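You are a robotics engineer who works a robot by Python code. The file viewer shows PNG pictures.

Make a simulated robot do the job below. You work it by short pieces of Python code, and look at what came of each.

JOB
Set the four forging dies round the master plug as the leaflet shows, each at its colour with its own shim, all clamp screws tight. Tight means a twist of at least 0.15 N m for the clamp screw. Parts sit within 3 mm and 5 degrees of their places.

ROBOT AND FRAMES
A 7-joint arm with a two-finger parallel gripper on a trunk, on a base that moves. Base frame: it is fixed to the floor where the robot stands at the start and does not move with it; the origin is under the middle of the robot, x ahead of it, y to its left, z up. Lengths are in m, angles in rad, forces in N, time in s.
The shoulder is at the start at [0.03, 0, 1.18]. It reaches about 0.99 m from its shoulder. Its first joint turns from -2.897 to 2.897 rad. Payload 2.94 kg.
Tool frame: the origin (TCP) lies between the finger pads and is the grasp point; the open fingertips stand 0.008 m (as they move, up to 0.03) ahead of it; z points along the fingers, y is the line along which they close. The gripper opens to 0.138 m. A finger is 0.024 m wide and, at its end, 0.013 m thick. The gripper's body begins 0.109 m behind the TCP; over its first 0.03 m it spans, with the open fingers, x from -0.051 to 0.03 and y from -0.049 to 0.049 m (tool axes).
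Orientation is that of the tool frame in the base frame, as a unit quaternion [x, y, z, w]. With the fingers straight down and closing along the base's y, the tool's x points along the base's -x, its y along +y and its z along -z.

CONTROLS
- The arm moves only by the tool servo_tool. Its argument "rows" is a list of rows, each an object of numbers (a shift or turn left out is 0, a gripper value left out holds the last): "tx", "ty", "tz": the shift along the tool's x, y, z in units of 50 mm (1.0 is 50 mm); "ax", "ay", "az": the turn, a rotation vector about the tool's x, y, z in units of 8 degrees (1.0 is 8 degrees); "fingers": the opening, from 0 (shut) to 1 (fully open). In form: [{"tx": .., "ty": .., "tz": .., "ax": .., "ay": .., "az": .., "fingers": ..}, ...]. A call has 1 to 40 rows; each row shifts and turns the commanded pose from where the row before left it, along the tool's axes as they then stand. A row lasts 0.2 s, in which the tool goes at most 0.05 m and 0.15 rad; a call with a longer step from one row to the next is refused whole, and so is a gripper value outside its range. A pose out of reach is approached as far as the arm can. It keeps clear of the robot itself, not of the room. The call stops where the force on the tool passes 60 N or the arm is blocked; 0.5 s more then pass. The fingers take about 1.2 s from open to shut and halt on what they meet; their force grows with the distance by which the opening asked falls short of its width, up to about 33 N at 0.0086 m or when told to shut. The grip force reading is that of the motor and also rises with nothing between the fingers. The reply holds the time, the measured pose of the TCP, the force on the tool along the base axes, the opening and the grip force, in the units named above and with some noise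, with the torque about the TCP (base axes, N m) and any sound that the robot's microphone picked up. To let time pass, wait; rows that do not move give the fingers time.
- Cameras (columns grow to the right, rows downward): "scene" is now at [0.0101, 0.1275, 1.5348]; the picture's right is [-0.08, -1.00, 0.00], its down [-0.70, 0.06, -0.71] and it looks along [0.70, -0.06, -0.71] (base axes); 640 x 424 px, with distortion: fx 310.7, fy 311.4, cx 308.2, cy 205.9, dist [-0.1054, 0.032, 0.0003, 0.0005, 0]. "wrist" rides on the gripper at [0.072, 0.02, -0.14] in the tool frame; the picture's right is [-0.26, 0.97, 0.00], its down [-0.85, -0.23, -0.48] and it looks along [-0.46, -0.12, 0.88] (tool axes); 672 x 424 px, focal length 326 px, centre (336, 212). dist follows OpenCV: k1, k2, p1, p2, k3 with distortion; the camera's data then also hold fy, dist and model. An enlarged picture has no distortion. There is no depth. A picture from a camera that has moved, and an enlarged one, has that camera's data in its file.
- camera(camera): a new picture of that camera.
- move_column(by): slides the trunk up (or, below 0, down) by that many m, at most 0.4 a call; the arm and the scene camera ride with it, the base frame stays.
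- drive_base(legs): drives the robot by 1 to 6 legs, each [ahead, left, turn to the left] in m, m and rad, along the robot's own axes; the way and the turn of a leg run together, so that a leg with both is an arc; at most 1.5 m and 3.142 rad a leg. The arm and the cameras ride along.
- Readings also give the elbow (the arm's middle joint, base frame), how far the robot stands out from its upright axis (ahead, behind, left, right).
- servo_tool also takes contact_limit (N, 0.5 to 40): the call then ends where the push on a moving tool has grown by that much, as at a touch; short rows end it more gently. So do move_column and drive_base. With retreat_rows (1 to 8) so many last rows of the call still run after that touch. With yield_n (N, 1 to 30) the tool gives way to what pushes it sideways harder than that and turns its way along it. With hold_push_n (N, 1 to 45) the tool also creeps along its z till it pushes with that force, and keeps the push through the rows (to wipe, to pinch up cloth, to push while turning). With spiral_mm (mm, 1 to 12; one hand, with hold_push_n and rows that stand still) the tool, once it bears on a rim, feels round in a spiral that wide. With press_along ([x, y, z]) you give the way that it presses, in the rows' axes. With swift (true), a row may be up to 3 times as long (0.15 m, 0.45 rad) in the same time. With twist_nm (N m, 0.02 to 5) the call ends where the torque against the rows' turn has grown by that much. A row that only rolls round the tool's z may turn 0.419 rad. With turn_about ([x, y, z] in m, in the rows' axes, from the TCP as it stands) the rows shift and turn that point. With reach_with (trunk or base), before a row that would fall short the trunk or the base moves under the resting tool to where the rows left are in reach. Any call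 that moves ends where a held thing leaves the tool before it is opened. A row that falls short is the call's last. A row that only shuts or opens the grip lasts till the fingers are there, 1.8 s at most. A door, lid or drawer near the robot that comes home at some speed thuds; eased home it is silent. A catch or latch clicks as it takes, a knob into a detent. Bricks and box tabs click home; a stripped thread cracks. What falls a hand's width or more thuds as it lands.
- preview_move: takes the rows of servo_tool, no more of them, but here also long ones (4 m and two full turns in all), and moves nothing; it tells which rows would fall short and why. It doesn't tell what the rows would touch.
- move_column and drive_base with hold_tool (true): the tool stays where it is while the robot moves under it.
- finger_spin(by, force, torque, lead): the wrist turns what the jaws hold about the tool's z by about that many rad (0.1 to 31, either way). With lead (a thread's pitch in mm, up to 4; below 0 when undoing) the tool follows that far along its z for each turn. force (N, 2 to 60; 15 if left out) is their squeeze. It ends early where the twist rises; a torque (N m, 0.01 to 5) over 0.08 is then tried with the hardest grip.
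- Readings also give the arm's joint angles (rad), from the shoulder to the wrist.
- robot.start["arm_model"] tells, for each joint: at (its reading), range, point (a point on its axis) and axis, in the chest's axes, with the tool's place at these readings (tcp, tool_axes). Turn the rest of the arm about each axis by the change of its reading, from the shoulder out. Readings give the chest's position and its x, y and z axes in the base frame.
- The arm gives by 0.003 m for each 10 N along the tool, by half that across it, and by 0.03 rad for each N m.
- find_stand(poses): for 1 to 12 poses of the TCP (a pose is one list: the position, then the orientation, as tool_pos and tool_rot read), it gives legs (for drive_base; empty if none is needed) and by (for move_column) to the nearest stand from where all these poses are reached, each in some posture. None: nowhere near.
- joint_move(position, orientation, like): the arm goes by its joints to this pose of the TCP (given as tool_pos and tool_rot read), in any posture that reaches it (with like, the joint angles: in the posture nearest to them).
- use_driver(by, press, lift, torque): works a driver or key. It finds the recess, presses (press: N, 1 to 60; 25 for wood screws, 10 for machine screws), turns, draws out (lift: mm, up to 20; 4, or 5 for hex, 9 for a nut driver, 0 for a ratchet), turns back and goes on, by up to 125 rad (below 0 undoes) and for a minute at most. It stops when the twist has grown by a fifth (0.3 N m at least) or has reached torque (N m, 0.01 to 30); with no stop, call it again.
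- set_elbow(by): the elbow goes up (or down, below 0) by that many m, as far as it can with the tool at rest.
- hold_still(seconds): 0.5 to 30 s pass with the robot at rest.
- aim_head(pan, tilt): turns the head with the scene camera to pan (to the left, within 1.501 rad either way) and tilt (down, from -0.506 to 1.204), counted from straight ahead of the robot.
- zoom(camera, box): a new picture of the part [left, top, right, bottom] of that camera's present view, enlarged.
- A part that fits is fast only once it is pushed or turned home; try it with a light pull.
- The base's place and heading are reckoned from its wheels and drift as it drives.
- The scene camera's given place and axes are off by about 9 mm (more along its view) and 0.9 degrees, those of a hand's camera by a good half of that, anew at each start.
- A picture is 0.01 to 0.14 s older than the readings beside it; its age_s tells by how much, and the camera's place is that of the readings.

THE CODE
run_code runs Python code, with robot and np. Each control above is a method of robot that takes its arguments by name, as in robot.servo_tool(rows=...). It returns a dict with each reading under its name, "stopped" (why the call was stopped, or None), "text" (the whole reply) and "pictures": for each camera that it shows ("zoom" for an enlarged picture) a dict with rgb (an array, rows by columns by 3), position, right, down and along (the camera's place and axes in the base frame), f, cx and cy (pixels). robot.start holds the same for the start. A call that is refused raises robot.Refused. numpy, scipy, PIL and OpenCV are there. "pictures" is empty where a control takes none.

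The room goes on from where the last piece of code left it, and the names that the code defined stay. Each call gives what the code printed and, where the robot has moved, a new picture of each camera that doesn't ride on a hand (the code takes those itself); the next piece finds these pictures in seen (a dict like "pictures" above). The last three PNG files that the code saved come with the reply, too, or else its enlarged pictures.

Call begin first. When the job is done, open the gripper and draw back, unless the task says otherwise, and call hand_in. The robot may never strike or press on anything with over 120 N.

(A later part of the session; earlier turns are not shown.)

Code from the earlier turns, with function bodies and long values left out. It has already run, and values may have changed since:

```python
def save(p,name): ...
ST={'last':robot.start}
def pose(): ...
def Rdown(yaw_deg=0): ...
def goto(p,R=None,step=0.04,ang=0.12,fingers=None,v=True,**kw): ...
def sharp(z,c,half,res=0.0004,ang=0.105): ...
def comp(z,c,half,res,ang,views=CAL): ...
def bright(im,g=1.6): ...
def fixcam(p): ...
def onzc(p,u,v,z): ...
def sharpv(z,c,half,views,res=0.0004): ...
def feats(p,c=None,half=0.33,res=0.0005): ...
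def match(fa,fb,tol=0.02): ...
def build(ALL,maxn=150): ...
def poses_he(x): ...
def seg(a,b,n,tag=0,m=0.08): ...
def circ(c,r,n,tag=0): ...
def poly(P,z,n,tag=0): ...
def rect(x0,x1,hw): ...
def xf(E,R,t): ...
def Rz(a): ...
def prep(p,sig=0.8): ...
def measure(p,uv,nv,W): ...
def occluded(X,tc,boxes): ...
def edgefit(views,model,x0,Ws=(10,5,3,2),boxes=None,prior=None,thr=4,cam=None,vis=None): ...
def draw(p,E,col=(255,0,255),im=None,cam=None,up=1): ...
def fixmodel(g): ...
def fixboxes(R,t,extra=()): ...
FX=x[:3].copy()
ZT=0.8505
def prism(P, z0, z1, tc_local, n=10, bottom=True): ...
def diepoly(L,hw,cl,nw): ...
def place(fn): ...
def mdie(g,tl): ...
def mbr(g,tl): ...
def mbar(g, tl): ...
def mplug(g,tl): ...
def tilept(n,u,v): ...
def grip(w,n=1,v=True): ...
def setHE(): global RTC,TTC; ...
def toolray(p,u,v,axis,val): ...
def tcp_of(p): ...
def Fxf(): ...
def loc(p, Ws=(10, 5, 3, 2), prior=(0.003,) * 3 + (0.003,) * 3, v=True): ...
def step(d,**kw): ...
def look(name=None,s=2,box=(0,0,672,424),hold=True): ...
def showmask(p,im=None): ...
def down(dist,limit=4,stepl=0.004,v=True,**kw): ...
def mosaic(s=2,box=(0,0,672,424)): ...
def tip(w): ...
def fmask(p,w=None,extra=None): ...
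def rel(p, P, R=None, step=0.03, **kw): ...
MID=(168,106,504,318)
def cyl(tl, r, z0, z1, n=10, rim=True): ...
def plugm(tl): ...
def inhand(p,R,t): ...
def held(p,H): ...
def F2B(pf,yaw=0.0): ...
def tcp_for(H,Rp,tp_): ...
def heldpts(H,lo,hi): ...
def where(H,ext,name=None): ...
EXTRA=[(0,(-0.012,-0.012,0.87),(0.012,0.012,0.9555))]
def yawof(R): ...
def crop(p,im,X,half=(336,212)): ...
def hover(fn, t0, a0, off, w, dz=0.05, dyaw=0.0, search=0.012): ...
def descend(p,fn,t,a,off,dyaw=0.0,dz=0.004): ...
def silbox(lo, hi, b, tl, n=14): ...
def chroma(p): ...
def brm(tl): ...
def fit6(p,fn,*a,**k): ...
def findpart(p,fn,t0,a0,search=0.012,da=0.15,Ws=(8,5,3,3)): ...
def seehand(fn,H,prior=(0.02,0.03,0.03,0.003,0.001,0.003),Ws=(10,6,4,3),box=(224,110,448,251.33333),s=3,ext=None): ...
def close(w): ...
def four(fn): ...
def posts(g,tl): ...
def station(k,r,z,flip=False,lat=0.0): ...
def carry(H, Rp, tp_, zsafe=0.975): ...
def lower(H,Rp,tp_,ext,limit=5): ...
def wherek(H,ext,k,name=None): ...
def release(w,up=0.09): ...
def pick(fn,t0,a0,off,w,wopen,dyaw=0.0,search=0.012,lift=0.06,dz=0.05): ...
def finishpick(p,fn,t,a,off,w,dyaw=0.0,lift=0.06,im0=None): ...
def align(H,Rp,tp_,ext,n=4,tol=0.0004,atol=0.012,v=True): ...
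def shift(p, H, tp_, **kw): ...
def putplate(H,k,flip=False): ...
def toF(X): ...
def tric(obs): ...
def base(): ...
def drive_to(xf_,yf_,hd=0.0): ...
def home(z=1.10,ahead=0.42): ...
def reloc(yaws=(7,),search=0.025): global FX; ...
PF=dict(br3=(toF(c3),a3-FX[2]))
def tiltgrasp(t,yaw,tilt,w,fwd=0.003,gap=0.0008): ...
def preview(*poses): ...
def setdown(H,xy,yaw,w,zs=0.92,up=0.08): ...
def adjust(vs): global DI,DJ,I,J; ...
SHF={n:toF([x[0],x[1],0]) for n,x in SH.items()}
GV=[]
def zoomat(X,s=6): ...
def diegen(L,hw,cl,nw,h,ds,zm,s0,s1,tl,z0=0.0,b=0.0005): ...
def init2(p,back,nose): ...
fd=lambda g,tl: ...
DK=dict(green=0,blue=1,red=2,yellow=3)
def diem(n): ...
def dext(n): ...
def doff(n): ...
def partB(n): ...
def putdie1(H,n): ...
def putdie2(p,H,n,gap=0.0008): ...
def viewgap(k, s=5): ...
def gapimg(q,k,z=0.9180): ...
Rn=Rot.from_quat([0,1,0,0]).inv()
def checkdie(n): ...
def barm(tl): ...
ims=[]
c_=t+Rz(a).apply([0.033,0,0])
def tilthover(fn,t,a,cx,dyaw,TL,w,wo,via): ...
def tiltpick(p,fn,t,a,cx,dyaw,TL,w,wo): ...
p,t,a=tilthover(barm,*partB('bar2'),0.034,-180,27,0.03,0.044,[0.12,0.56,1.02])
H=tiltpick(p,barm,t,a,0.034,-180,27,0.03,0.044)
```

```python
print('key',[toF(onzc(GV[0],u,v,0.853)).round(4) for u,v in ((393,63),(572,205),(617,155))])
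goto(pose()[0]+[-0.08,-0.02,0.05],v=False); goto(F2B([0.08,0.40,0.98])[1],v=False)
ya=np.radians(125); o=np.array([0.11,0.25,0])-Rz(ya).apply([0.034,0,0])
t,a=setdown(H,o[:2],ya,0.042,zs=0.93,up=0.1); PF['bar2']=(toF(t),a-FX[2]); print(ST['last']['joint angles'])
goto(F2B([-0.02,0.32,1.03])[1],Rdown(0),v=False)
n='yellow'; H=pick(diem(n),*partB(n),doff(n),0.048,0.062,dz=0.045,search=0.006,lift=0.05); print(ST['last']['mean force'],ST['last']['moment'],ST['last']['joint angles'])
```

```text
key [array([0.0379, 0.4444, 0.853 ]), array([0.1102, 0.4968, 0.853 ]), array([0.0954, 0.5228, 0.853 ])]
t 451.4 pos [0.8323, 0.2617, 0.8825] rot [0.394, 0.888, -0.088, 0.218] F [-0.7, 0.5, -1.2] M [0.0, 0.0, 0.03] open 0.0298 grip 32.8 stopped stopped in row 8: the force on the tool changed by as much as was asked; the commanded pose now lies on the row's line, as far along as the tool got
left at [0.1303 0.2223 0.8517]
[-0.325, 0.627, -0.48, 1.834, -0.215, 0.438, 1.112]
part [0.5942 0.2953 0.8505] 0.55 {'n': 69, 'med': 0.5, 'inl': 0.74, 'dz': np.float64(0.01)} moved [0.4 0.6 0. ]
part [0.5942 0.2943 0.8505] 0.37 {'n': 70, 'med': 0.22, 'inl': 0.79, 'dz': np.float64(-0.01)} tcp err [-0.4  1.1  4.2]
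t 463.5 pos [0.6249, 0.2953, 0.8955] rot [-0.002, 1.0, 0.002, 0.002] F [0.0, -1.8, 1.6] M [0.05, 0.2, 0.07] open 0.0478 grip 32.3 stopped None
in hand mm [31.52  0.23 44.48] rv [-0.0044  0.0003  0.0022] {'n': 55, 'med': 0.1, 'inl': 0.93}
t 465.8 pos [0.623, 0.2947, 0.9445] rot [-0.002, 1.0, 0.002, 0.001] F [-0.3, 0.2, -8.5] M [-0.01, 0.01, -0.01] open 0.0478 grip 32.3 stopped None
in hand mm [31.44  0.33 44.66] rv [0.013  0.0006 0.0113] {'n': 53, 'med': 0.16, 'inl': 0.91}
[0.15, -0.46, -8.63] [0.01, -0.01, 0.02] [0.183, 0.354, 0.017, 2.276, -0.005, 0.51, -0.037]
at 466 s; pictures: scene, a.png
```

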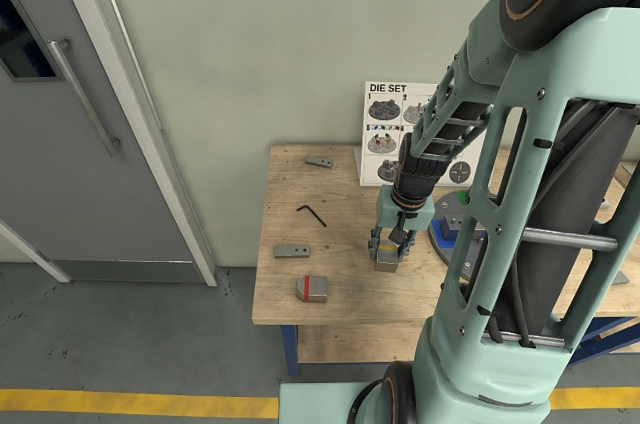

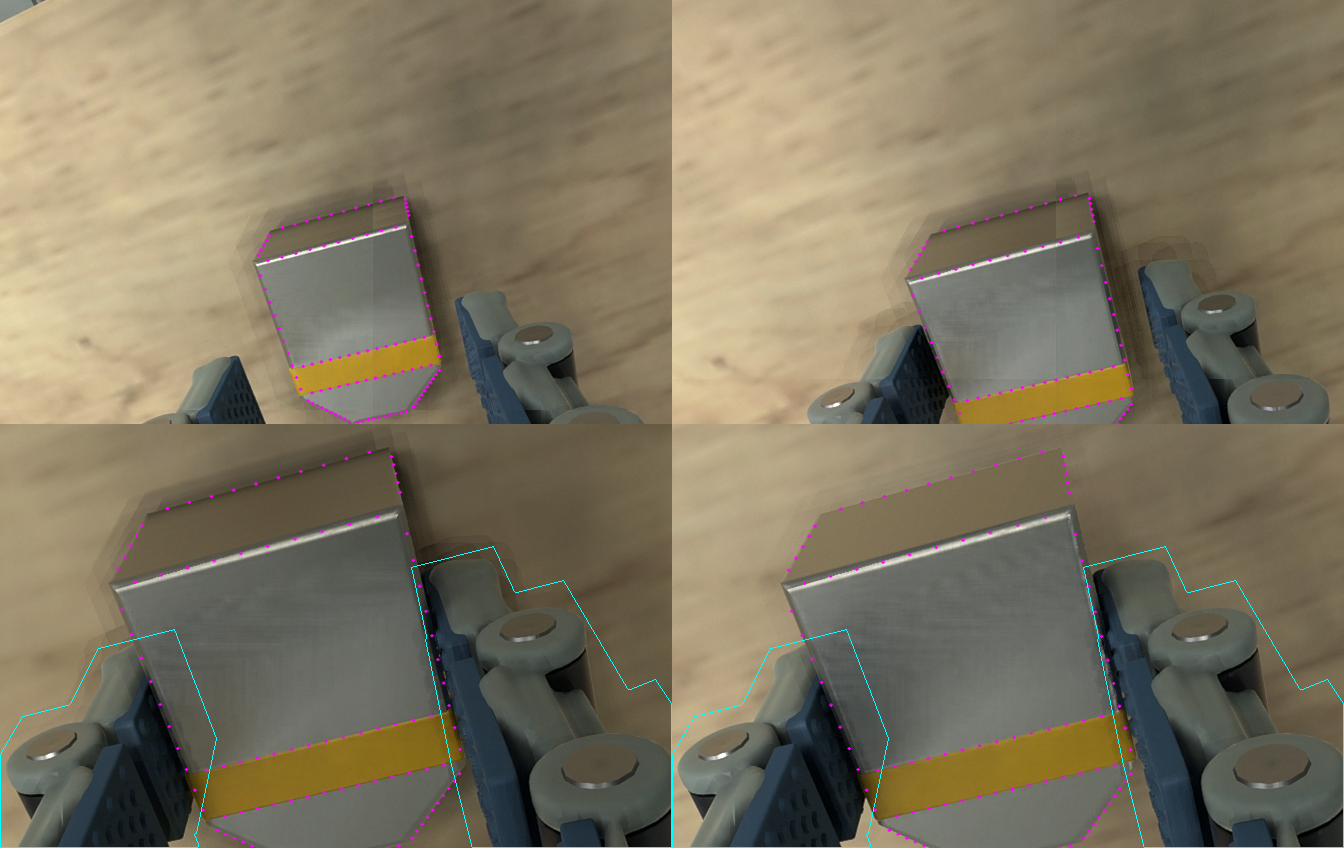

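```python
H,im=seehand(diem(n),(Rn,H[1]),prior=(0.003,0.004,0.003,0.003,0.0005,0.001),Ws=(6,4,3),box=(210,105,462,264),s=672/252)
p=putdie1(H,n); print(ST['last']['joint angles'])
p=putdie2(p,H,n,gap=0.0005)
```

```text
in hand mm [31.39  0.23 44.79] rv [-0.0011 -0.0003  0.0027] {'n': 62, 'med': 0.28, 'inl': 0.92}
err mm [-0.41 -1.32 13.13] rad [0.0021 0.0003 0.0037] {'n': 211, 'med': 0.13, 'inl': 0.91} [-0.1 -0.4 -0.4]
err mm [-0.36  0.54  1.59] rad [0.0026 0.0002 0.0036] {'n': 221, 'med': 0.18, 'inl': 0.94} [-0.9 -0.2  0.4]
err mm [ 0.63 -0.18 -0.65] rad [0.003  0.0003 0.0037] {'n': 193, 'med': 0.15, 'inl': 0.92} [ 0.4 -0.4 -0.1]
err mm [-0.35  0.83  1.02] rad [ 0.0055 -0.0001  0.0034] {'n': 183, 'med': 0.13, 'inl': 0.94} [-0.8  0.2 -0.9]
err mm [-0.35 -0.4   0.36] rad [-0.0019 -0.0002  0.0034] {'n': 195, 'med': 0.12, 'inl': 0.95} [-0.  -0.2  0.7]
[0.86, 0.927, 0.188, 1.222, -0.183, 1.007, -2.215]
STOP stopped in row 4: the force on the tool changed by as much as was asked; the commanded pose now lies on the row's line, as far along as the tool got
err mm [-2.76 -1.24  6.94] rad [-0.0012 -0.0001  0.0037] {'n': 182, 'med': 0.17, 'inl': 0.95} [-0.1  1.2 -1.1]
STOP stopped in row 1: the force on the tool changed by as much as was asked; the commanded pose now lies on the row's line, as far along as the tool got
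err mm [-2.53 -1.05  6.75] rad [-0.0017 -0.0001  0.0036] {'n': 190, 'med': 0.13, 'inl': 0.96} [-0.1  1.3 -1. ]
err mm [ 0.52 -0.35  0.36] rad [-0.0028  0.0011  0.0034] {'n': 177, 'med': 0.13, 'inl': 0.98} [ 0.1  0.  -0.3]
err mm [ 0.45 -0.39  0.04] rad [-0.0013  0.0017  0.0039] {'n': 183, 'med': 0.14, 'inl': 0.95} [ 0.1 -0.  -0.3]
STOP stopped in row 5: the force on the tool changed by as much as was asked; the commanded pose now lies on the row's line, as far along as the tool got
part r,lat,z mm [79.35, -0.62, 878.69] rv [0.0019, 0.0003, -3.1383] {'n': 192, 'med': 0.12, 'inl': 0.96} F [0.13, 0.42, -7.2] M [0.04, 0.0, -0.01]
at 487 s; pictures: scene, a.png
```

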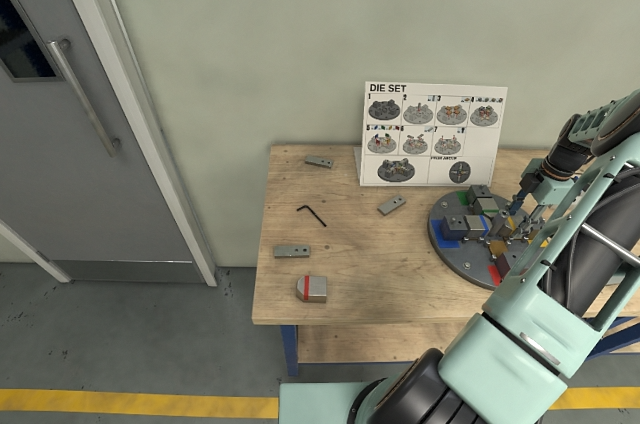

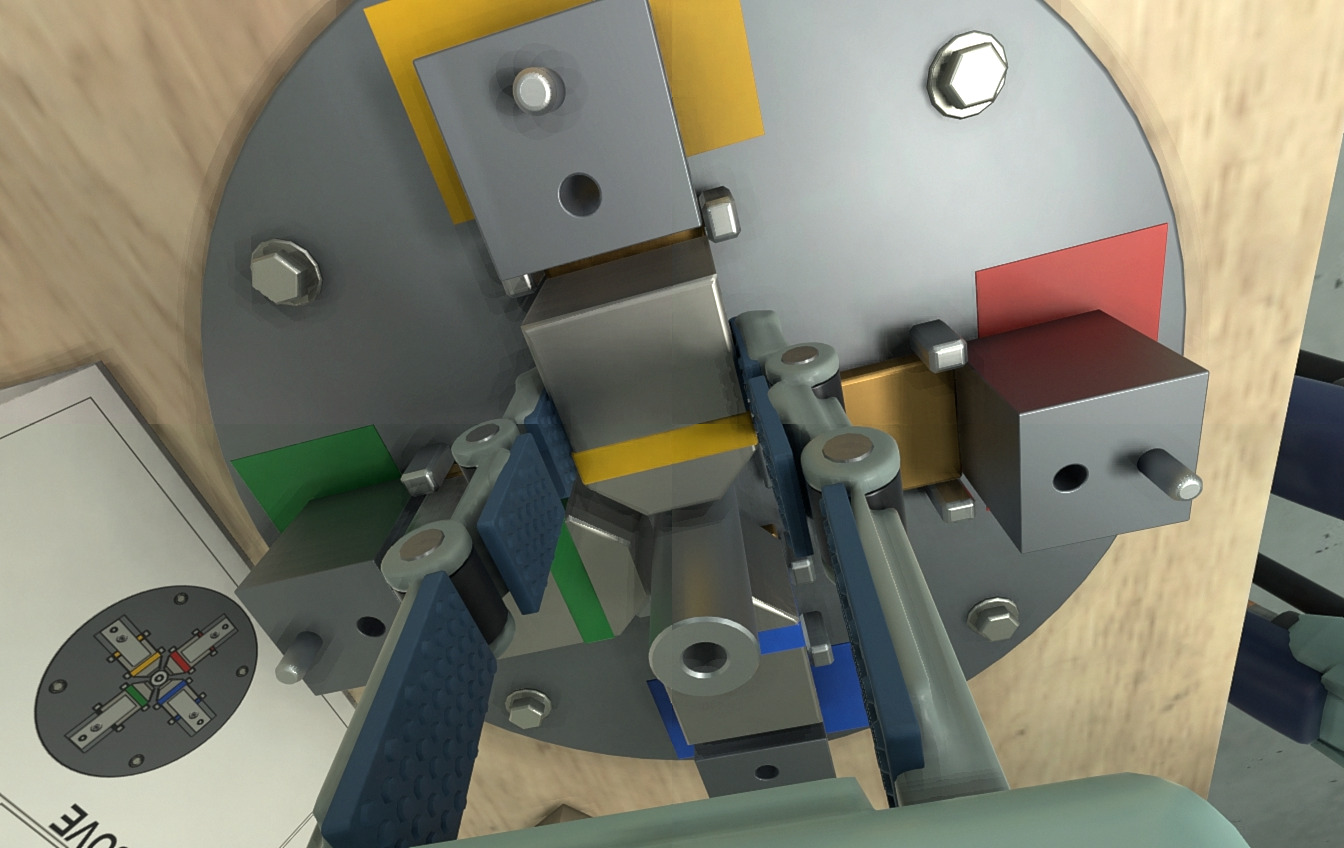

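```python
release(0.058,0.12)
checkdie(n); EXTRA.append((3,(0.03,-0.0238,0.87),(0.079,0.0238,0.9183)))
goto(F2B([0.0,0.3,1.05])[1],Rdown(-10),v=False)
p,t,a=tilthover(barm,*partB('bar3'),0.033,-90,15,0.0875,0.102,[0.13,0.49,1.02])
```

```text
yellow [ 79.75823784  -0.4256472  879.00484261] [ 0.00019415 -0.00000877  0.00173516] {'n': 94, 'med': 0.07, 'inl': 0.91}
t 500.9 pos [0.9879, 0.4866, 0.921] rot [0.093, 0.987, -0.01, 0.132] F [0.0, 0.1, 0.4] M [0.02, 0.02, 0.02] open 0.102 grip 0.1 stopped None
[-0.183, 1.168, -0.072, 0.806, -0.063, 0.932, 0.51]
[0.99656615 0.44933271 0.8505    ] 79.1353754384461 {'n': 68, 'med': 0.16, 'inl': 0.99, 'dz': np.float64(0.03)} [-0.05000093 -0.13284621  0.        ]
at 501 s; pictures: scene, b.png, a.png
```

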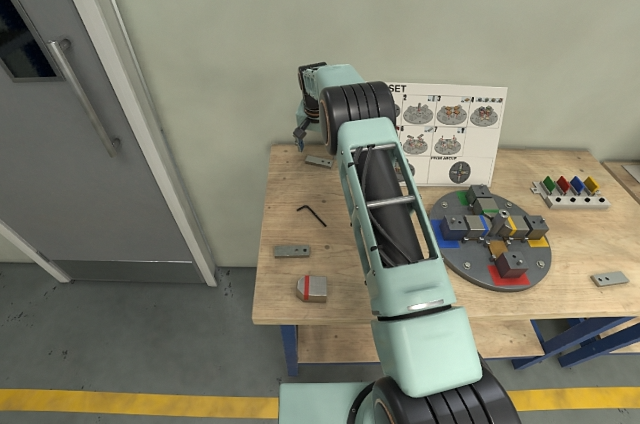

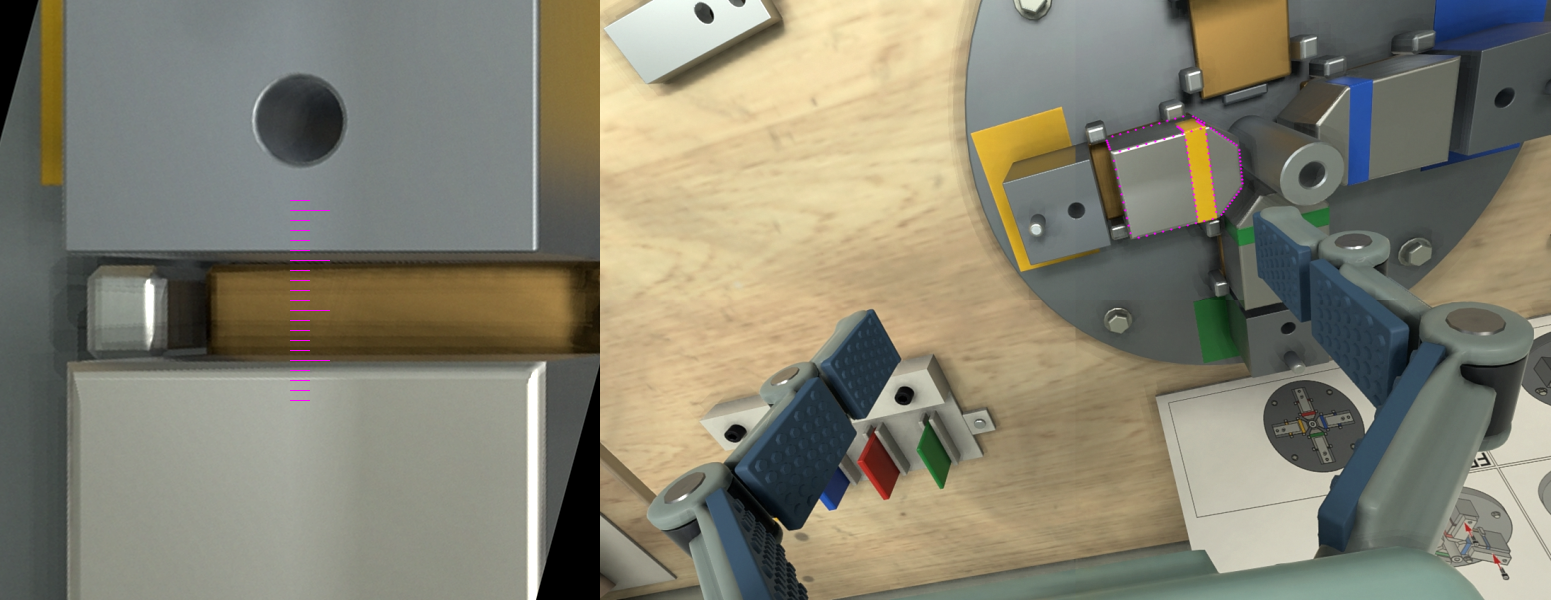

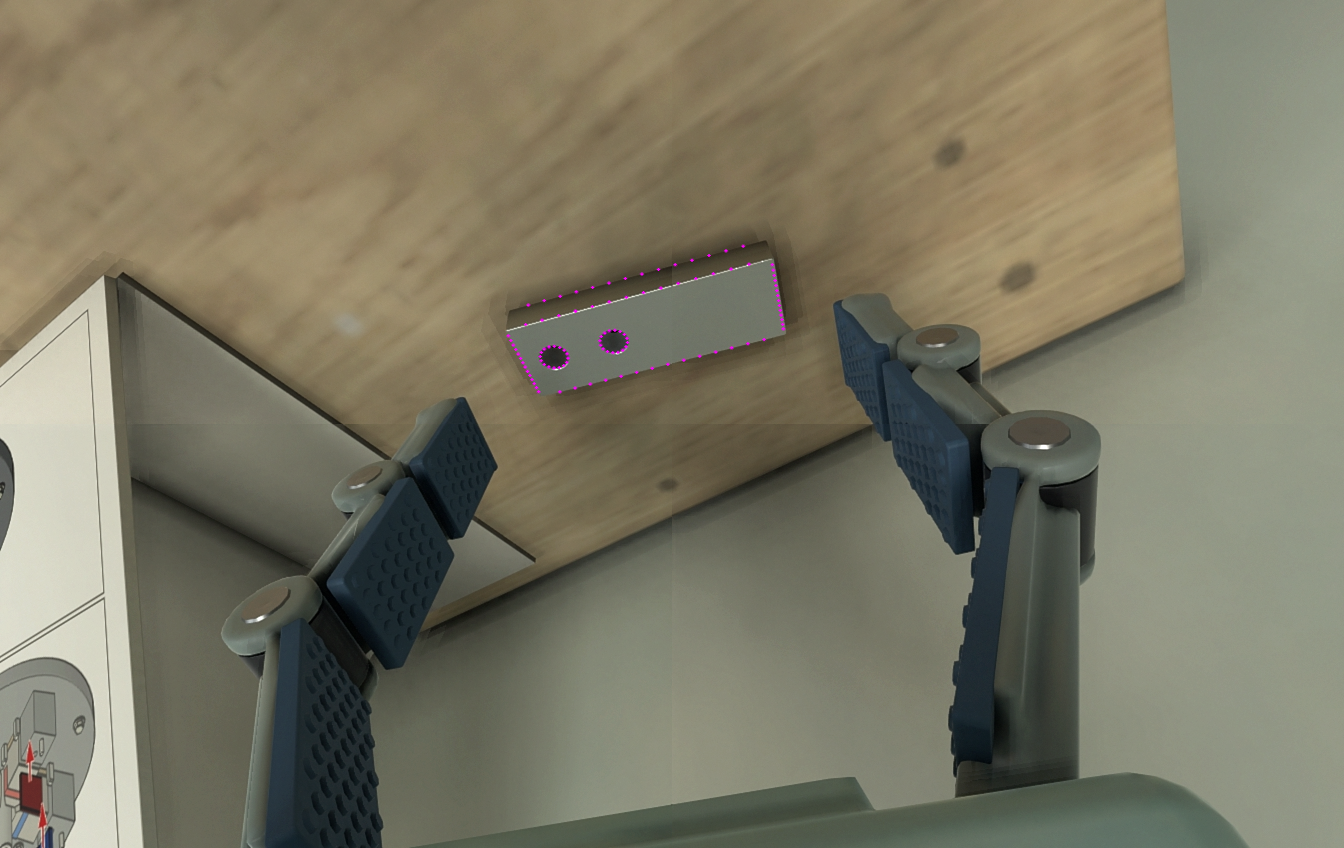

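```python
H=tiltpick(p,barm,t,a,0.033,-90,15,0.0875,0.102)
goto(pose()[0]+[-0.10,0.0,0.05],v=False); goto(F2B([0.08,0.42,0.98])[1],v=False)
ya=np.radians(30); o=np.array([-0.02,0.28,0])-Rz(ya).apply([0.033,0,0])
t,a=setdown(H,o[:2],ya,0.10,zs=0.93,up=0.1); PF['bar3']=(toF(t),a-FX[2]); print(ST['last']['joint angles'])
```

```text
{'n': 83, 'med': 0.25, 'inl': 0.99, 'dz': np.float64(0.15)} [ 0.75068326 -1.28500093  6.03002753]
t 507.7 pos [1.0001, 0.4833, 0.8771] rot [0.091, 0.987, -0.013, 0.129] F [-0.2, 0.0, 0.9] M [0.03, 0.0, 0.01] open 0.0948 grip 0.1 stopped stopped in row 10: the force on the tool changed by as much as was asked; the commanded pose now lies on the row's line, as far along as the tool got
t 509.1 pos [0.9991, 0.4832, 0.8781] rot [0.091, 0.987, -0.014, 0.129] F [0.8, -0.7, 0.1] M [-0.07, 0.0, 0.0] open 0.0881 grip 32.4 stopped None
in hand mm [  4.88 -32.86  27.71] rv [0.2068 0.2015 1.5607] {'n': 60, 'med': 0.16, 'inl': 1.0}
t 511.3 pos [0.9883, 0.4814, 0.9015] rot [0.091, 0.987, -0.014, 0.129] F [0.0, -1.1, -2.9] M [0.0, 0.01, -0.01] open 0.0881 grip 32.2 stopped None
in hand mm [  4.84 -32.91  27.82] rv [0.2117 0.2001 1.5634] {'n': 51, 'med': 0.1, 'inl': 0.98}
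t 519.2 pos [0.7041, 0.2699, 0.8785] rot [0.445, 0.886, -0.06, 0.114] F [-0.3, 0.6, -2.1] M [0.02, 0.02, -0.01] open 0.0881 grip 32.3 stopped stopped in row 6: the force on the tool changed by as much as was asked; the commanded pose now lies on the row's line, as far along as the tool got
left at [-0.0501  0.2627  0.8504]
[-0.332, 0.414, -0.478, 2.135, -0.052, 0.487, 1.002]
at 522 s; pictures: scene, a.png
```

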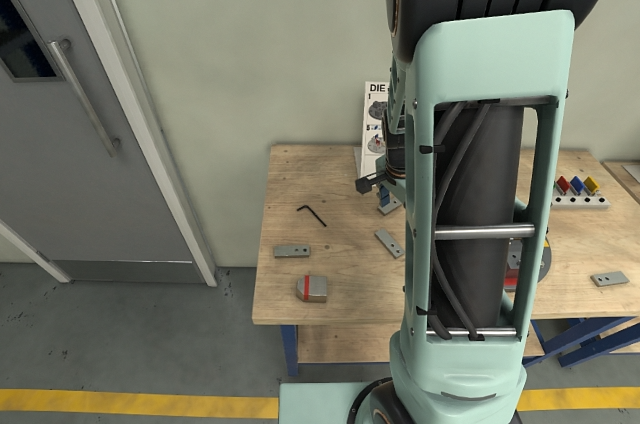

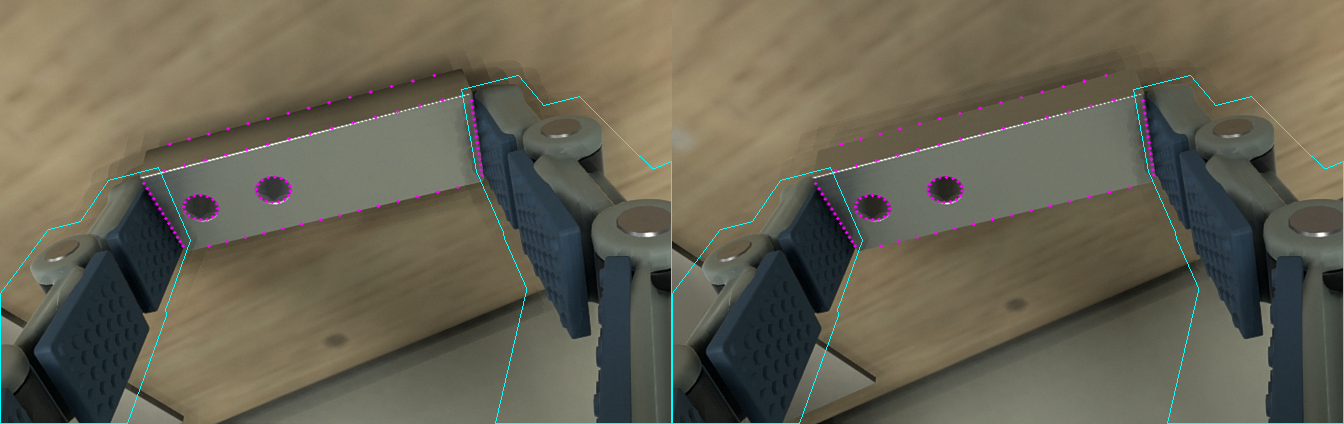

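```python
home(1.08); drive_to(-0.484,0.09)
p=reloc((7,-30)); print('robot in F',toF(np.r_[base()[0],0]).round(3),ST['last']['joint angles'])
n='red'; H=pick(diem(n),*partB(n),doff(n),0.048,0.062,dz=0.045,search=0.008,lift=0.05); print(ST['last']['mean force'],ST['last']['moment'],ST['last']['joint angles'])
```

```text
drive [-0.002 -0.283  0.   ] None head pan, tilt: [0.0, 0.85]
robot in F [-0.484  0.094  0.   ] 0.1261286140994328
fixture moved by [ 0.1  1.2 -4.8] {'n': 525, 'med': 0.55, 'inl': 0.77}
loc [ 0.06 -2.26  0.33 -0.81 -0.23 -0.04] {'n': 209, 'med': 0.11, 'inl': 0.96}
robot in F [-0.485  0.09   0.   ] [-0.295, 0.222, -0.396, 2.053, 0.119, 0.892, 0.489]
part [0.5492 0.4249 0.8505] 94.5 {'n': 84, 'med': 0.17, 'inl': 0.93, 'dz': np.float64(0.03)} moved [-1.1 -0.4  0. ]
part [0.5488 0.4247 0.8505] 94.37 {'n': 72, 'med': 0.28, 'inl': 0.78, 'dz': np.float64(0.11)} tcp err [-1.2  1.1  5.4]
t 542.6 pos [0.5464, 0.4562, 0.8959] rot [0.733, -0.68, -0.001, 0.0] F [-0.6, -0.8, 3.6] M [0.07, -0.01, 0.02] open 0.0482 grip 32.5 stopped None
in hand mm [32.9   0.15 44.52] rv [-0.0032 -0.0037  0.    ] {'n': 63, 'med': 0.14, 'inl': 0.92}
t 544.8 pos [0.5471, 0.4587, 0.9457] rot [0.733, -0.68, -0.001, 0.0] F [0.1, -0.7, -8.8] M [0.02, -0.02, 0.01] open 0.0482 grip 33.0 stopped None
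in hand mm [32.89  0.15 44.54] rv [-0.0056 -0.0045 -0.0014] {'n': 61, 'med': 0.13, 'inl': 0.93}
[0.42, -0.28, -9.44] [0.01, -0.02, 0.0] [-0.773, 0.618, 0.185, 1.803, -0.155, 0.737, -0.48]
at 545 s; pictures: scene, a.png
```

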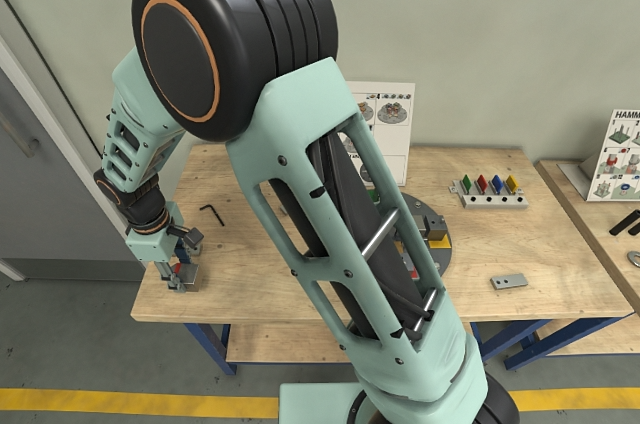

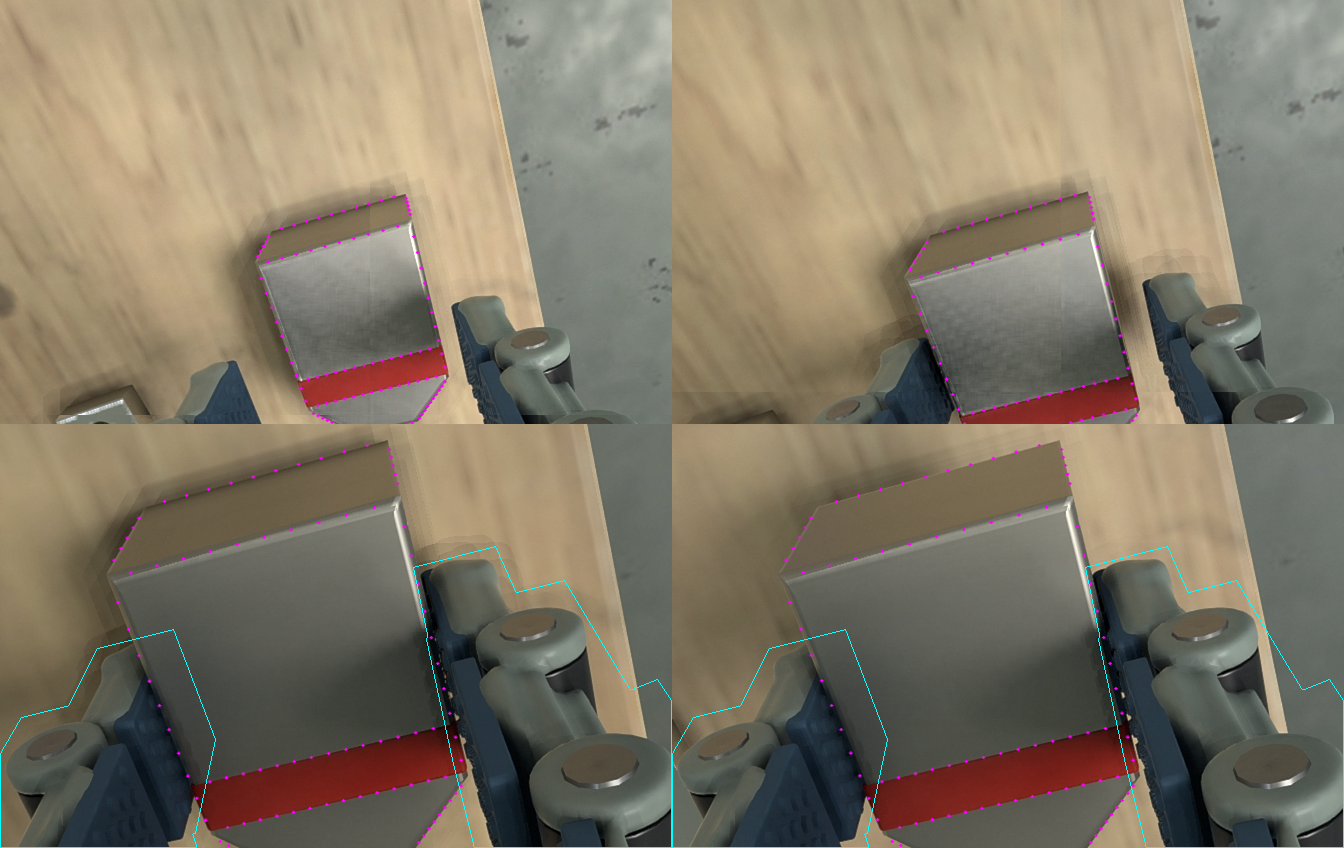

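```python
H,im=seehand(diem(n),(Rn,H[1]),prior=(0.003,0.004,0.003,0.003,0.0005,0.001),Ws=(6,4,3),box=(210,105,462,264),s=672/252)
p=putdie1(H,n); print(ST['last']['joint angles'])
p=putdie2(p,H,n,gap=0.0006)
```

```text
in hand mm [32.92  0.27 44.77] rv [-0.0009  0.0004  0.0018] {'n': 65, 'med': 0.47, 'inl': 0.95}
err mm [-0.32 -1.79 16.2 ] rad [-0.0035 -0.0054  0.0033] {'n': 212, 'med': 0.14, 'inl': 0.91} [-0.2 -0.1 -0.6]
err mm [ 0.75  0.79 -0.52] rad [-0.0038 -0.005   0.0032] {'n': 210, 'med': 0.14, 'inl': 0.91} [ 0.4  1.2 -0.7]
err mm [-0.43 -0.45  0.6 ] rad [-0.0039 -0.0039  0.0031] {'n': 228, 'med': 0.11, 'inl': 0.95} [ 0.5  0.5 -1.6]
err mm [-1.37  1.15 -0.33] rad [-0.0039 -0.0053  0.0032] {'n': 186, 'med': 0.19, 'inl': 0.92} [ 0.7 -0.4  0.1]
err mm [0.33 0.01 0.78] rad [ 0.0014  0.0017 -0.0022] {'n': 185, 'med': 0.22, 'inl': 0.9} [ 0.3 -0.2  0.2]
[-0.007, 0.483, -0.281, 2.1, 0.237, 0.59, -0.429]
err mm [-1.09  0.64  0.56] rad [ 0.0006  0.002  -0.0024] {'n': 173, 'med': 0.18, 'inl': 0.91} [ 0.3 -0.6 -0.1]
err mm [-0.01 -0.22 -0.64] rad [ 0.0017  0.0027 -0.0021] {'n': 174, 'med': 0.18, 'inl': 0.94} [-0.8  1.  -0.1]
STOP stopped in row 4: the force on the tool changed by as much as was asked; the commanded pose now lies on the row's line, as far along as the tool got
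part r,lat,z mm [84.11, 0.21, 879.1] rv [-0.0023, 0.0029, 3.1392] {'n': 165, 'med': 0.17, 'inl': 0.93} F [-0.07, 0.07, -8.49] M [0.01, -0.02, 0.02]
at 565 s; pictures: scene, a.png
```

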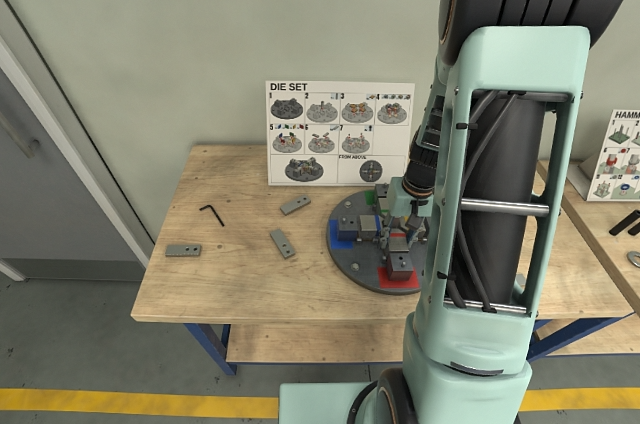

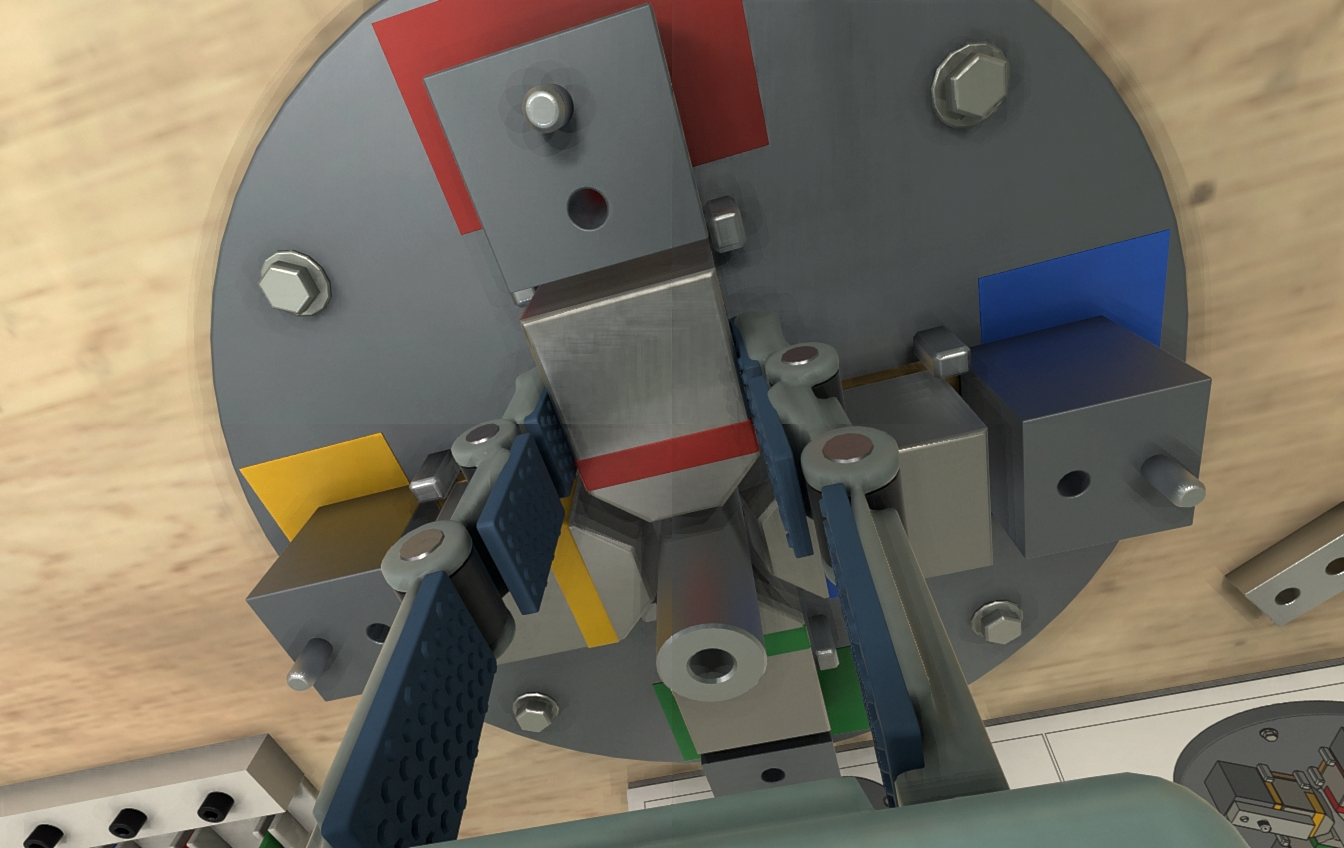

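```python
shift(p,H,station(2,0.0833,0.8793)[1],contact_limit=4)
p=wherek(H,dext(n),2)
release(0.058,0.12)
checkdie(n); EXTRA.append((2,(0.03,-0.0238,0.87),(0.083,0.0238,0.9183)))
```

```text
part r,lat,z mm [83.38, 0.25, 879.12] rv [-0.0037, 0.0031, 3.1396] {'n': 182, 'med': 0.19, 'inl': 0.9} F [-1.4, 0.35, -9.23] M [-0.01, 0.05, 0.02]
red [ 83.10348327  -0.3827861  879.20364268] [-0.0003353   0.00015819 -0.00219371] {'n': 93, 'med': 0.17, 'inl': 0.68}
at 573 s; pictures: scene, b.png
```

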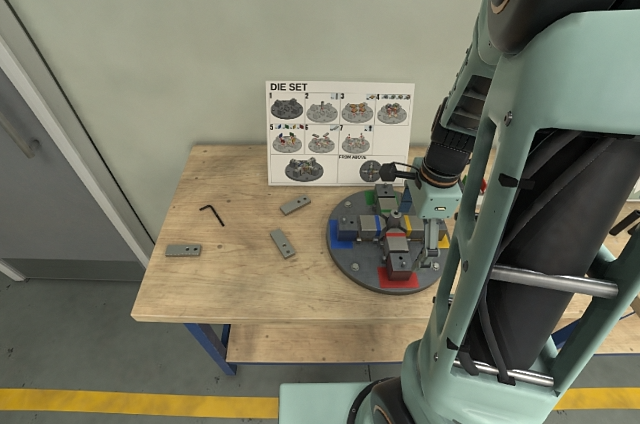

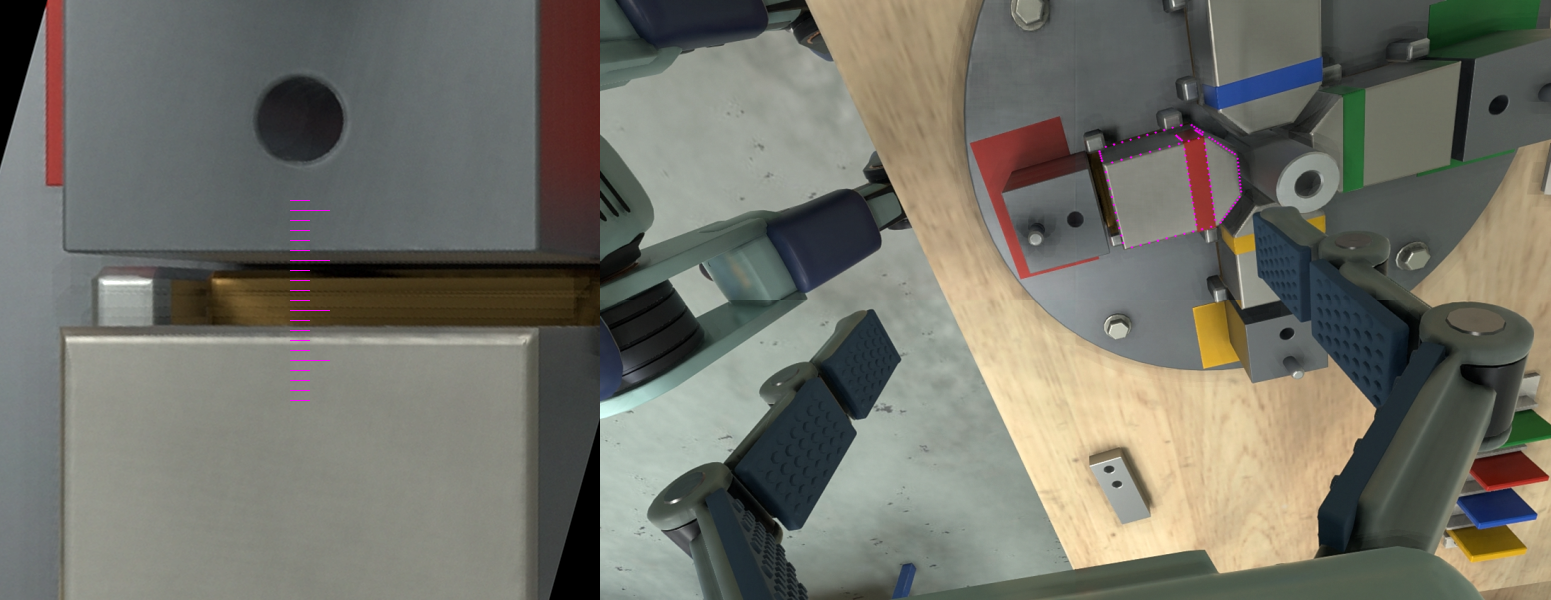

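```python
home(1.08); drive_to(-0.480,-0.23)
p=reloc((7,-30)); print('robot in F',toF(np.r_[base()[0],0]).round(3),ST['last']['joint angles'])
TH=dict(green=0.0036,red=0.0055,blue=0.0075,yellow=0.0096)
def shimm(n,inrack=False):
    def fn(tl):
        E=silbox((-0.0235,-TH[n]/2,0),(0.0235,TH[n]/2,0.0398),0.001,tl)
        # upper edges of the near sides as well
        if inrack: E[E[:,2]<0.015,6]=-1
        return E
    fn.chroma=True; return fn
def sext(n): return ((-0.025,-TH[n]/2-0.001,0),(0.025,TH[n]/2+0.001,0.041))
def soff(n): return np.array([0,0,0.040-0.0085+tip(TH[n])])
n='blue'; t0=F2B([SHF[n][0],SHF[n][1],0.8545])[1]
p,t,a,im=hover(shimm(n,True),t0,FX[2],soff(n),0.026,dz=0.035,search=0.004); save(im,'a.png'); print(toF(t),ST['last']['joint angles'])
```

```text
drive [ 0.003 -0.321  0.   ] None head pan, tilt: [0.0, 0.85]
robot in F [-0.479 -0.217  0.   ] 0.12583099908123185
fixture moved by [ 0.3  2.2 -1.2] {'n': 474, 'med': 0.21, 'inl': 0.82}
loc [-0.26 -2.06 -0.04 -0.48  0.11 -0.55] {'n': 269, 'med': 0.13, 'inl': 0.96}
robot in F [-0.48 -0.22  0.  ] [-0.813, 0.429, -0.222, 1.742, 0.105, 0.977, 1.204]
part [ 0.9877 -0.3528  0.8545] 6.94 {'n': 16, 'med': 0.05, 'inl': 1.0, 'dz': np.float64(0.0)} moved [1.5 0.2 0. ]
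[ 0.18388008 -0.37448703  0.8545    ] [0.168, 1.016, -0.178, 1.023, 0.171, 1.115, -0.328]
at 590 s; pictures: scene, a.png
```

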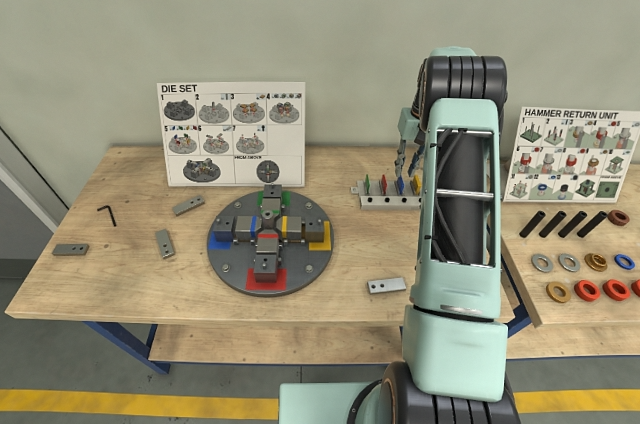

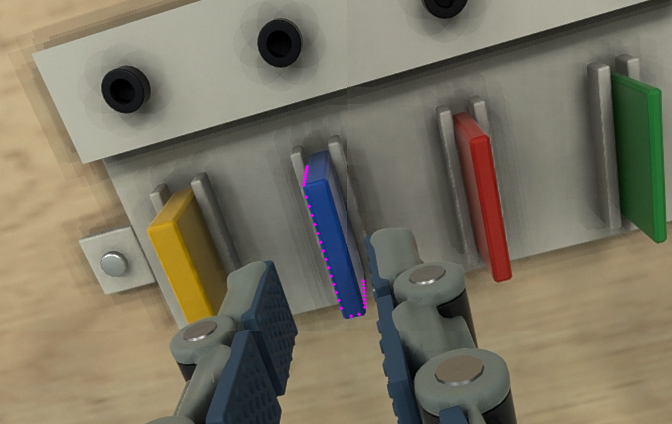

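```python
def silbox(lo,hi,b,tl,n=14,nmin=2,sp=0.003):
    lo=np.array(lo,float)+b; hi=np.array(hi,float)-b; c_=(lo+hi)/2; out=[]
    for ax in range(3):
        i,j=(ax+1)%3,(ax+2)%3; L=hi[ax]-lo[ax]; m=int(np.clip(L/sp,nmin,n))
        for si in (0,1):
            for sj in (0,1):
                A=lo.copy();B=lo.copy(); B[ax]=hi[ax]
                A[i]=B[i]=(lo,hi)[si][i]; A[j]=B[j]=(lo,hi)[sj][j]
                fi=(tl[i]-A[i])*(2*si-1)>0; fj=(tl[j]-A[j])*(2*sj-1)>0
                E=seg(A,B,m,1 if fi!=fj else -1,m=0.06 if L>0.012 else 0.25)
                nn=np.cross(E[:,3:6],E[:,:3]-tl); nn/=np.linalg.norm(nn,axis=1,keepdims=True); nn*=np.sign(((E[:,:3]-c_)*nn).sum(1))[:,None]
                E[:,:3]+=b*nn; out.append(E)
    return np.vstack(out)
def shimm(n,inrack=False):
    def fn(tl):
        E=silbox((-0.0235,-TH[n]/2,0),(0.0235,TH[n]/2,0.0398),0.001,tl,n=20,nmin=6,sp=0.002)
        if inrack: E[(E[:,2]<0.015)&(E[:,0]>-0.02),6]=-1
        return E
    fn.chroma=True; return fn
def pickshim(n,p,t,a):
    fn=shimm(n,True); off=soff(n); R=Rdown(np.degrees(FX[2]))
    t,a,info,E=findpart(p,fn,t,FX[2],0.003,0.0); print(toF(t).round(4),info)
    rel(p,t+off+[0,0,0.004],R,contact_limit=5)
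    p=look(s=3,box=(224,110,448,251.33333)); t,a,info,E=findpart(p,fn,t,FX[2],0.003,0.0); print(toF(t).round(4),info,((tcp_of(p)[0]-t-off)*1000).round(1)); im0=showmask(p,draw(p,E))
    rel(p,t+off,None,contact_limit=5)
    grip(TH[n]+0.006,v=False)
    p=look(s=3,box=(224,110,448,251.33333)); t,a,info,E=findpart(p,fn,t,FX[2],0.002,0.0); e=tcp_of(p)[0]-t-off; print(toF(t).round(4),info,(e*1000).round(1)); im1=showmask(p,draw(p,E))
    H=inhand(p,Rz(FX[2]),t); H=(Rn,np.array([H[1][0],0.0002,H[1][2]])); print('from before the grip',H[1]*1000)
    r=grip(0.0); assert abs(r['opening']-TH[n])<0.002
    goto(pose()[0]+[0,0,0.03],step=0.006); goto(pose()[0]+[0,0,0.05],v=False)
    H2,im2=seehand(shimm(n),H,prior=(0.005,0.01,0.005,0.002,0.0005,0.001),Ws=(10,6,4,3),box=(252,120,420,226),s=4)
    save(np.vstack([np.hstack([im0,im1]),np.hstack([im2,im2*0])]),'a.png'); return H2
H=pickshim(n,p,t,a)
```

```text
[ 0.1842 -0.3745  0.8545] {'n': 33, 'med': 0.09, 'inl': 0.97, 'dz': np.float64(0.01)}
[ 0.1837 -0.374   0.8545] {'n': 41, 'med': 0.13, 'inl': 0.93, 'dz': np.float64(0.01)} [0.8 2.4 3.5]
[ 0.1823 -0.375   0.8545] {'n': 20, 'med': 0.06, 'inl': 1.0, 'dz': np.float64(0.0)} [-0.4 -0.5 -0.5]
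from before the grip [-0.50186925  0.2        57.34507892]
t 594.3 pos [0.9858, -0.3533, 0.9132] rot [-0.061, 0.998, -0.004, 0.001] F [0.7, -0.1, -0.3] M [-0.04, -0.03, 0.0] open 0.0079 grip 33.2 stopped None
t 595.9 pos [0.9871, -0.352, 0.9425] rot [-0.061, 0.998, -0.004, 0.001] F [0.0, 0.0, -1.1] M [0.01, -0.04, 0.0] open 0.0079 grip 32.9 stopped None
in hand mm [-0.38  0.4  57.05] rv [ 0.006   0.0053 -0.    ] {'n': 16, 'med': 0.26, 'inl': 0.88}
at 597 s; pictures: scene, a.png
```

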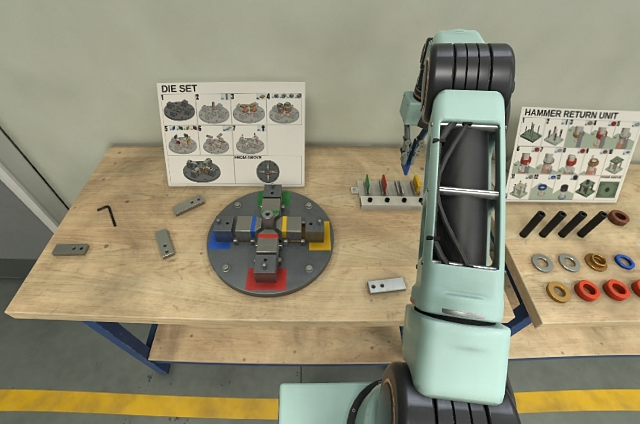

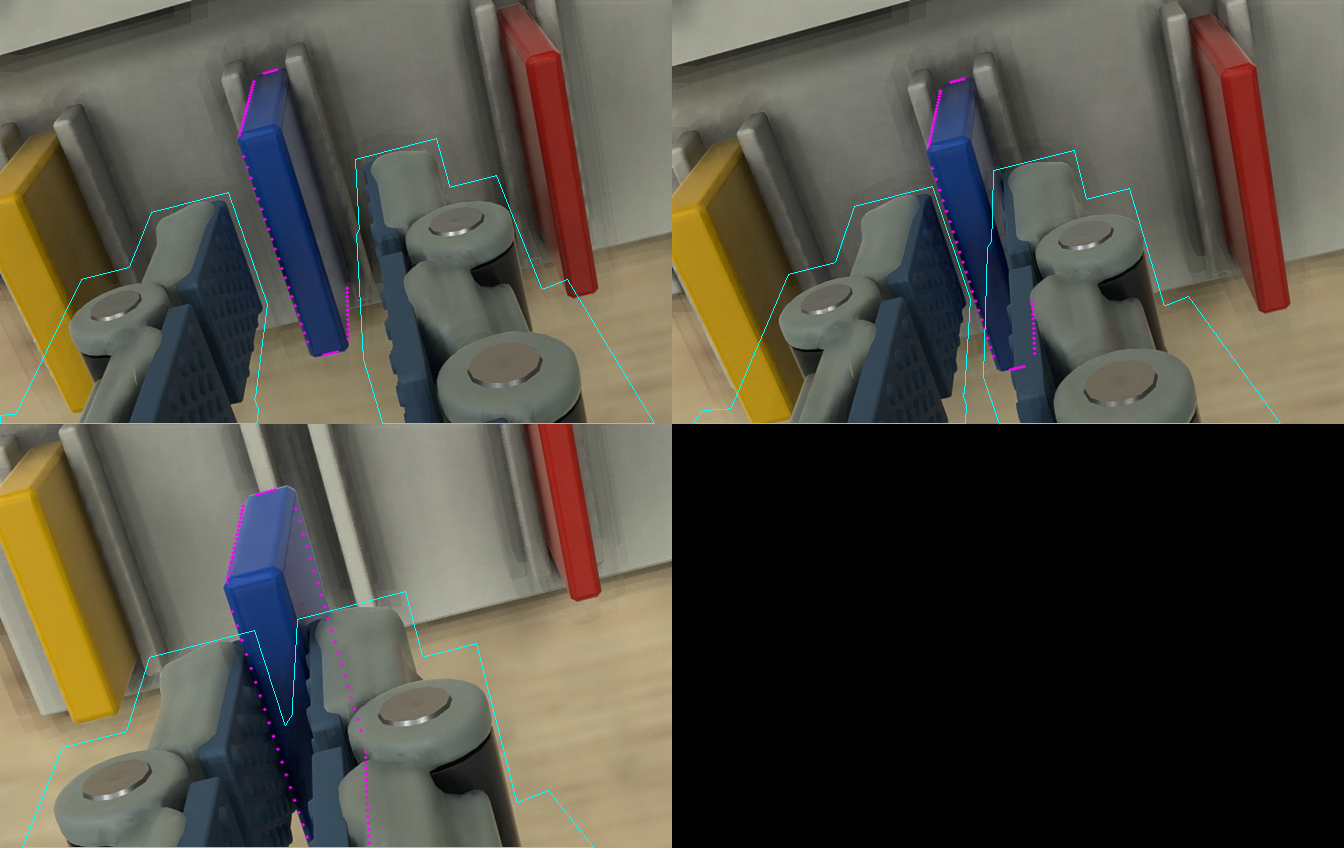

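```python
TH=dict(green=0.004,red=0.006,blue=0.008,yellow=0.010)
def shimm(n,inrack=False):
    def fn(tl):
        E=silbox((-0.0237,-TH[n]/2,0),(0.0237,TH[n]/2,0.04),0.0014,tl,n=20,nmin=6,sp=0.002)
        if inrack: E[(E[:,2]<0.015)&(E[:,0]>-0.02),6]=-1
        return E
    fn.chroma=True; return fn
BACK=dict(blue=0.0820,green=0.0851,red=0.0833,yellow=0.0798)
SYAW=dict(blue=0,yellow=0,green=np.pi/2,red=np.pi/2)
def shimpose(n,z,dr=0.0):
    k=DK[n]; return F2B(Rz(k*np.pi/2).apply([(BACK[n]+0.0908)/2+dr,0,z]),SYAW[n])
def putshim1(H,n):
    carry(H,*shimpose(n,0.95),zsafe=0.975); lower(H,*shimpose(n,0.924),sext(n))
    return align(H,*shimpose(n,0.9215),sext(n),n=5,tol=0.00035,atol=0.008)
H=(Rn,np.array([H[1][0],0.0003,H[1][2]]))
p=putshim1(H,n); q=zoomat(held(p,H)[1]+[0,0,0.01],4); save(bright(q['rgb'],1.3),'a.png')
```

```text
err mm [1.43 0.13 2.8 ] rad [-0.0006  0.0008 -0.0029] {'n': 159, 'med': 0.14, 'inl': 0.91} [ 1.1  0.4 -0.8]
err mm [-0.41  0.09  0.33] rad [-0.0012  0.0011 -0.0029] {'n': 161, 'med': 0.13, 'inl': 0.91} [ 0.4 -0.1 -0.4]
err mm [-0.42  0.09  0.39] rad [-0.0011  0.0009 -0.0028] {'n': 160, 'med': 0.16, 'inl': 0.91} [ 0.3 -0.  -0.4]
err mm [ 0.81  0.21 -0.33] rad [-0.0009  0.0012 -0.0029] {'n': 167, 'med': 0.17, 'inl': 0.9} [ 0.8  1.1 -1.7]
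err mm [-0.79  0.1  -0.11] rad [-0.0008  0.0015 -0.0028] {'n': 167, 'med': 0.15, 'inl': 0.93} [-0.1 -1.2  0.6]
err mm [-0.77  0.06 -0.14] rad [-0.0008  0.0014 -0.0028] {'n': 166, 'med': 0.15, 'inl': 0.95} [-0.3 -1.3  0.5]
at 610 s; pictures: scene, a.png
```

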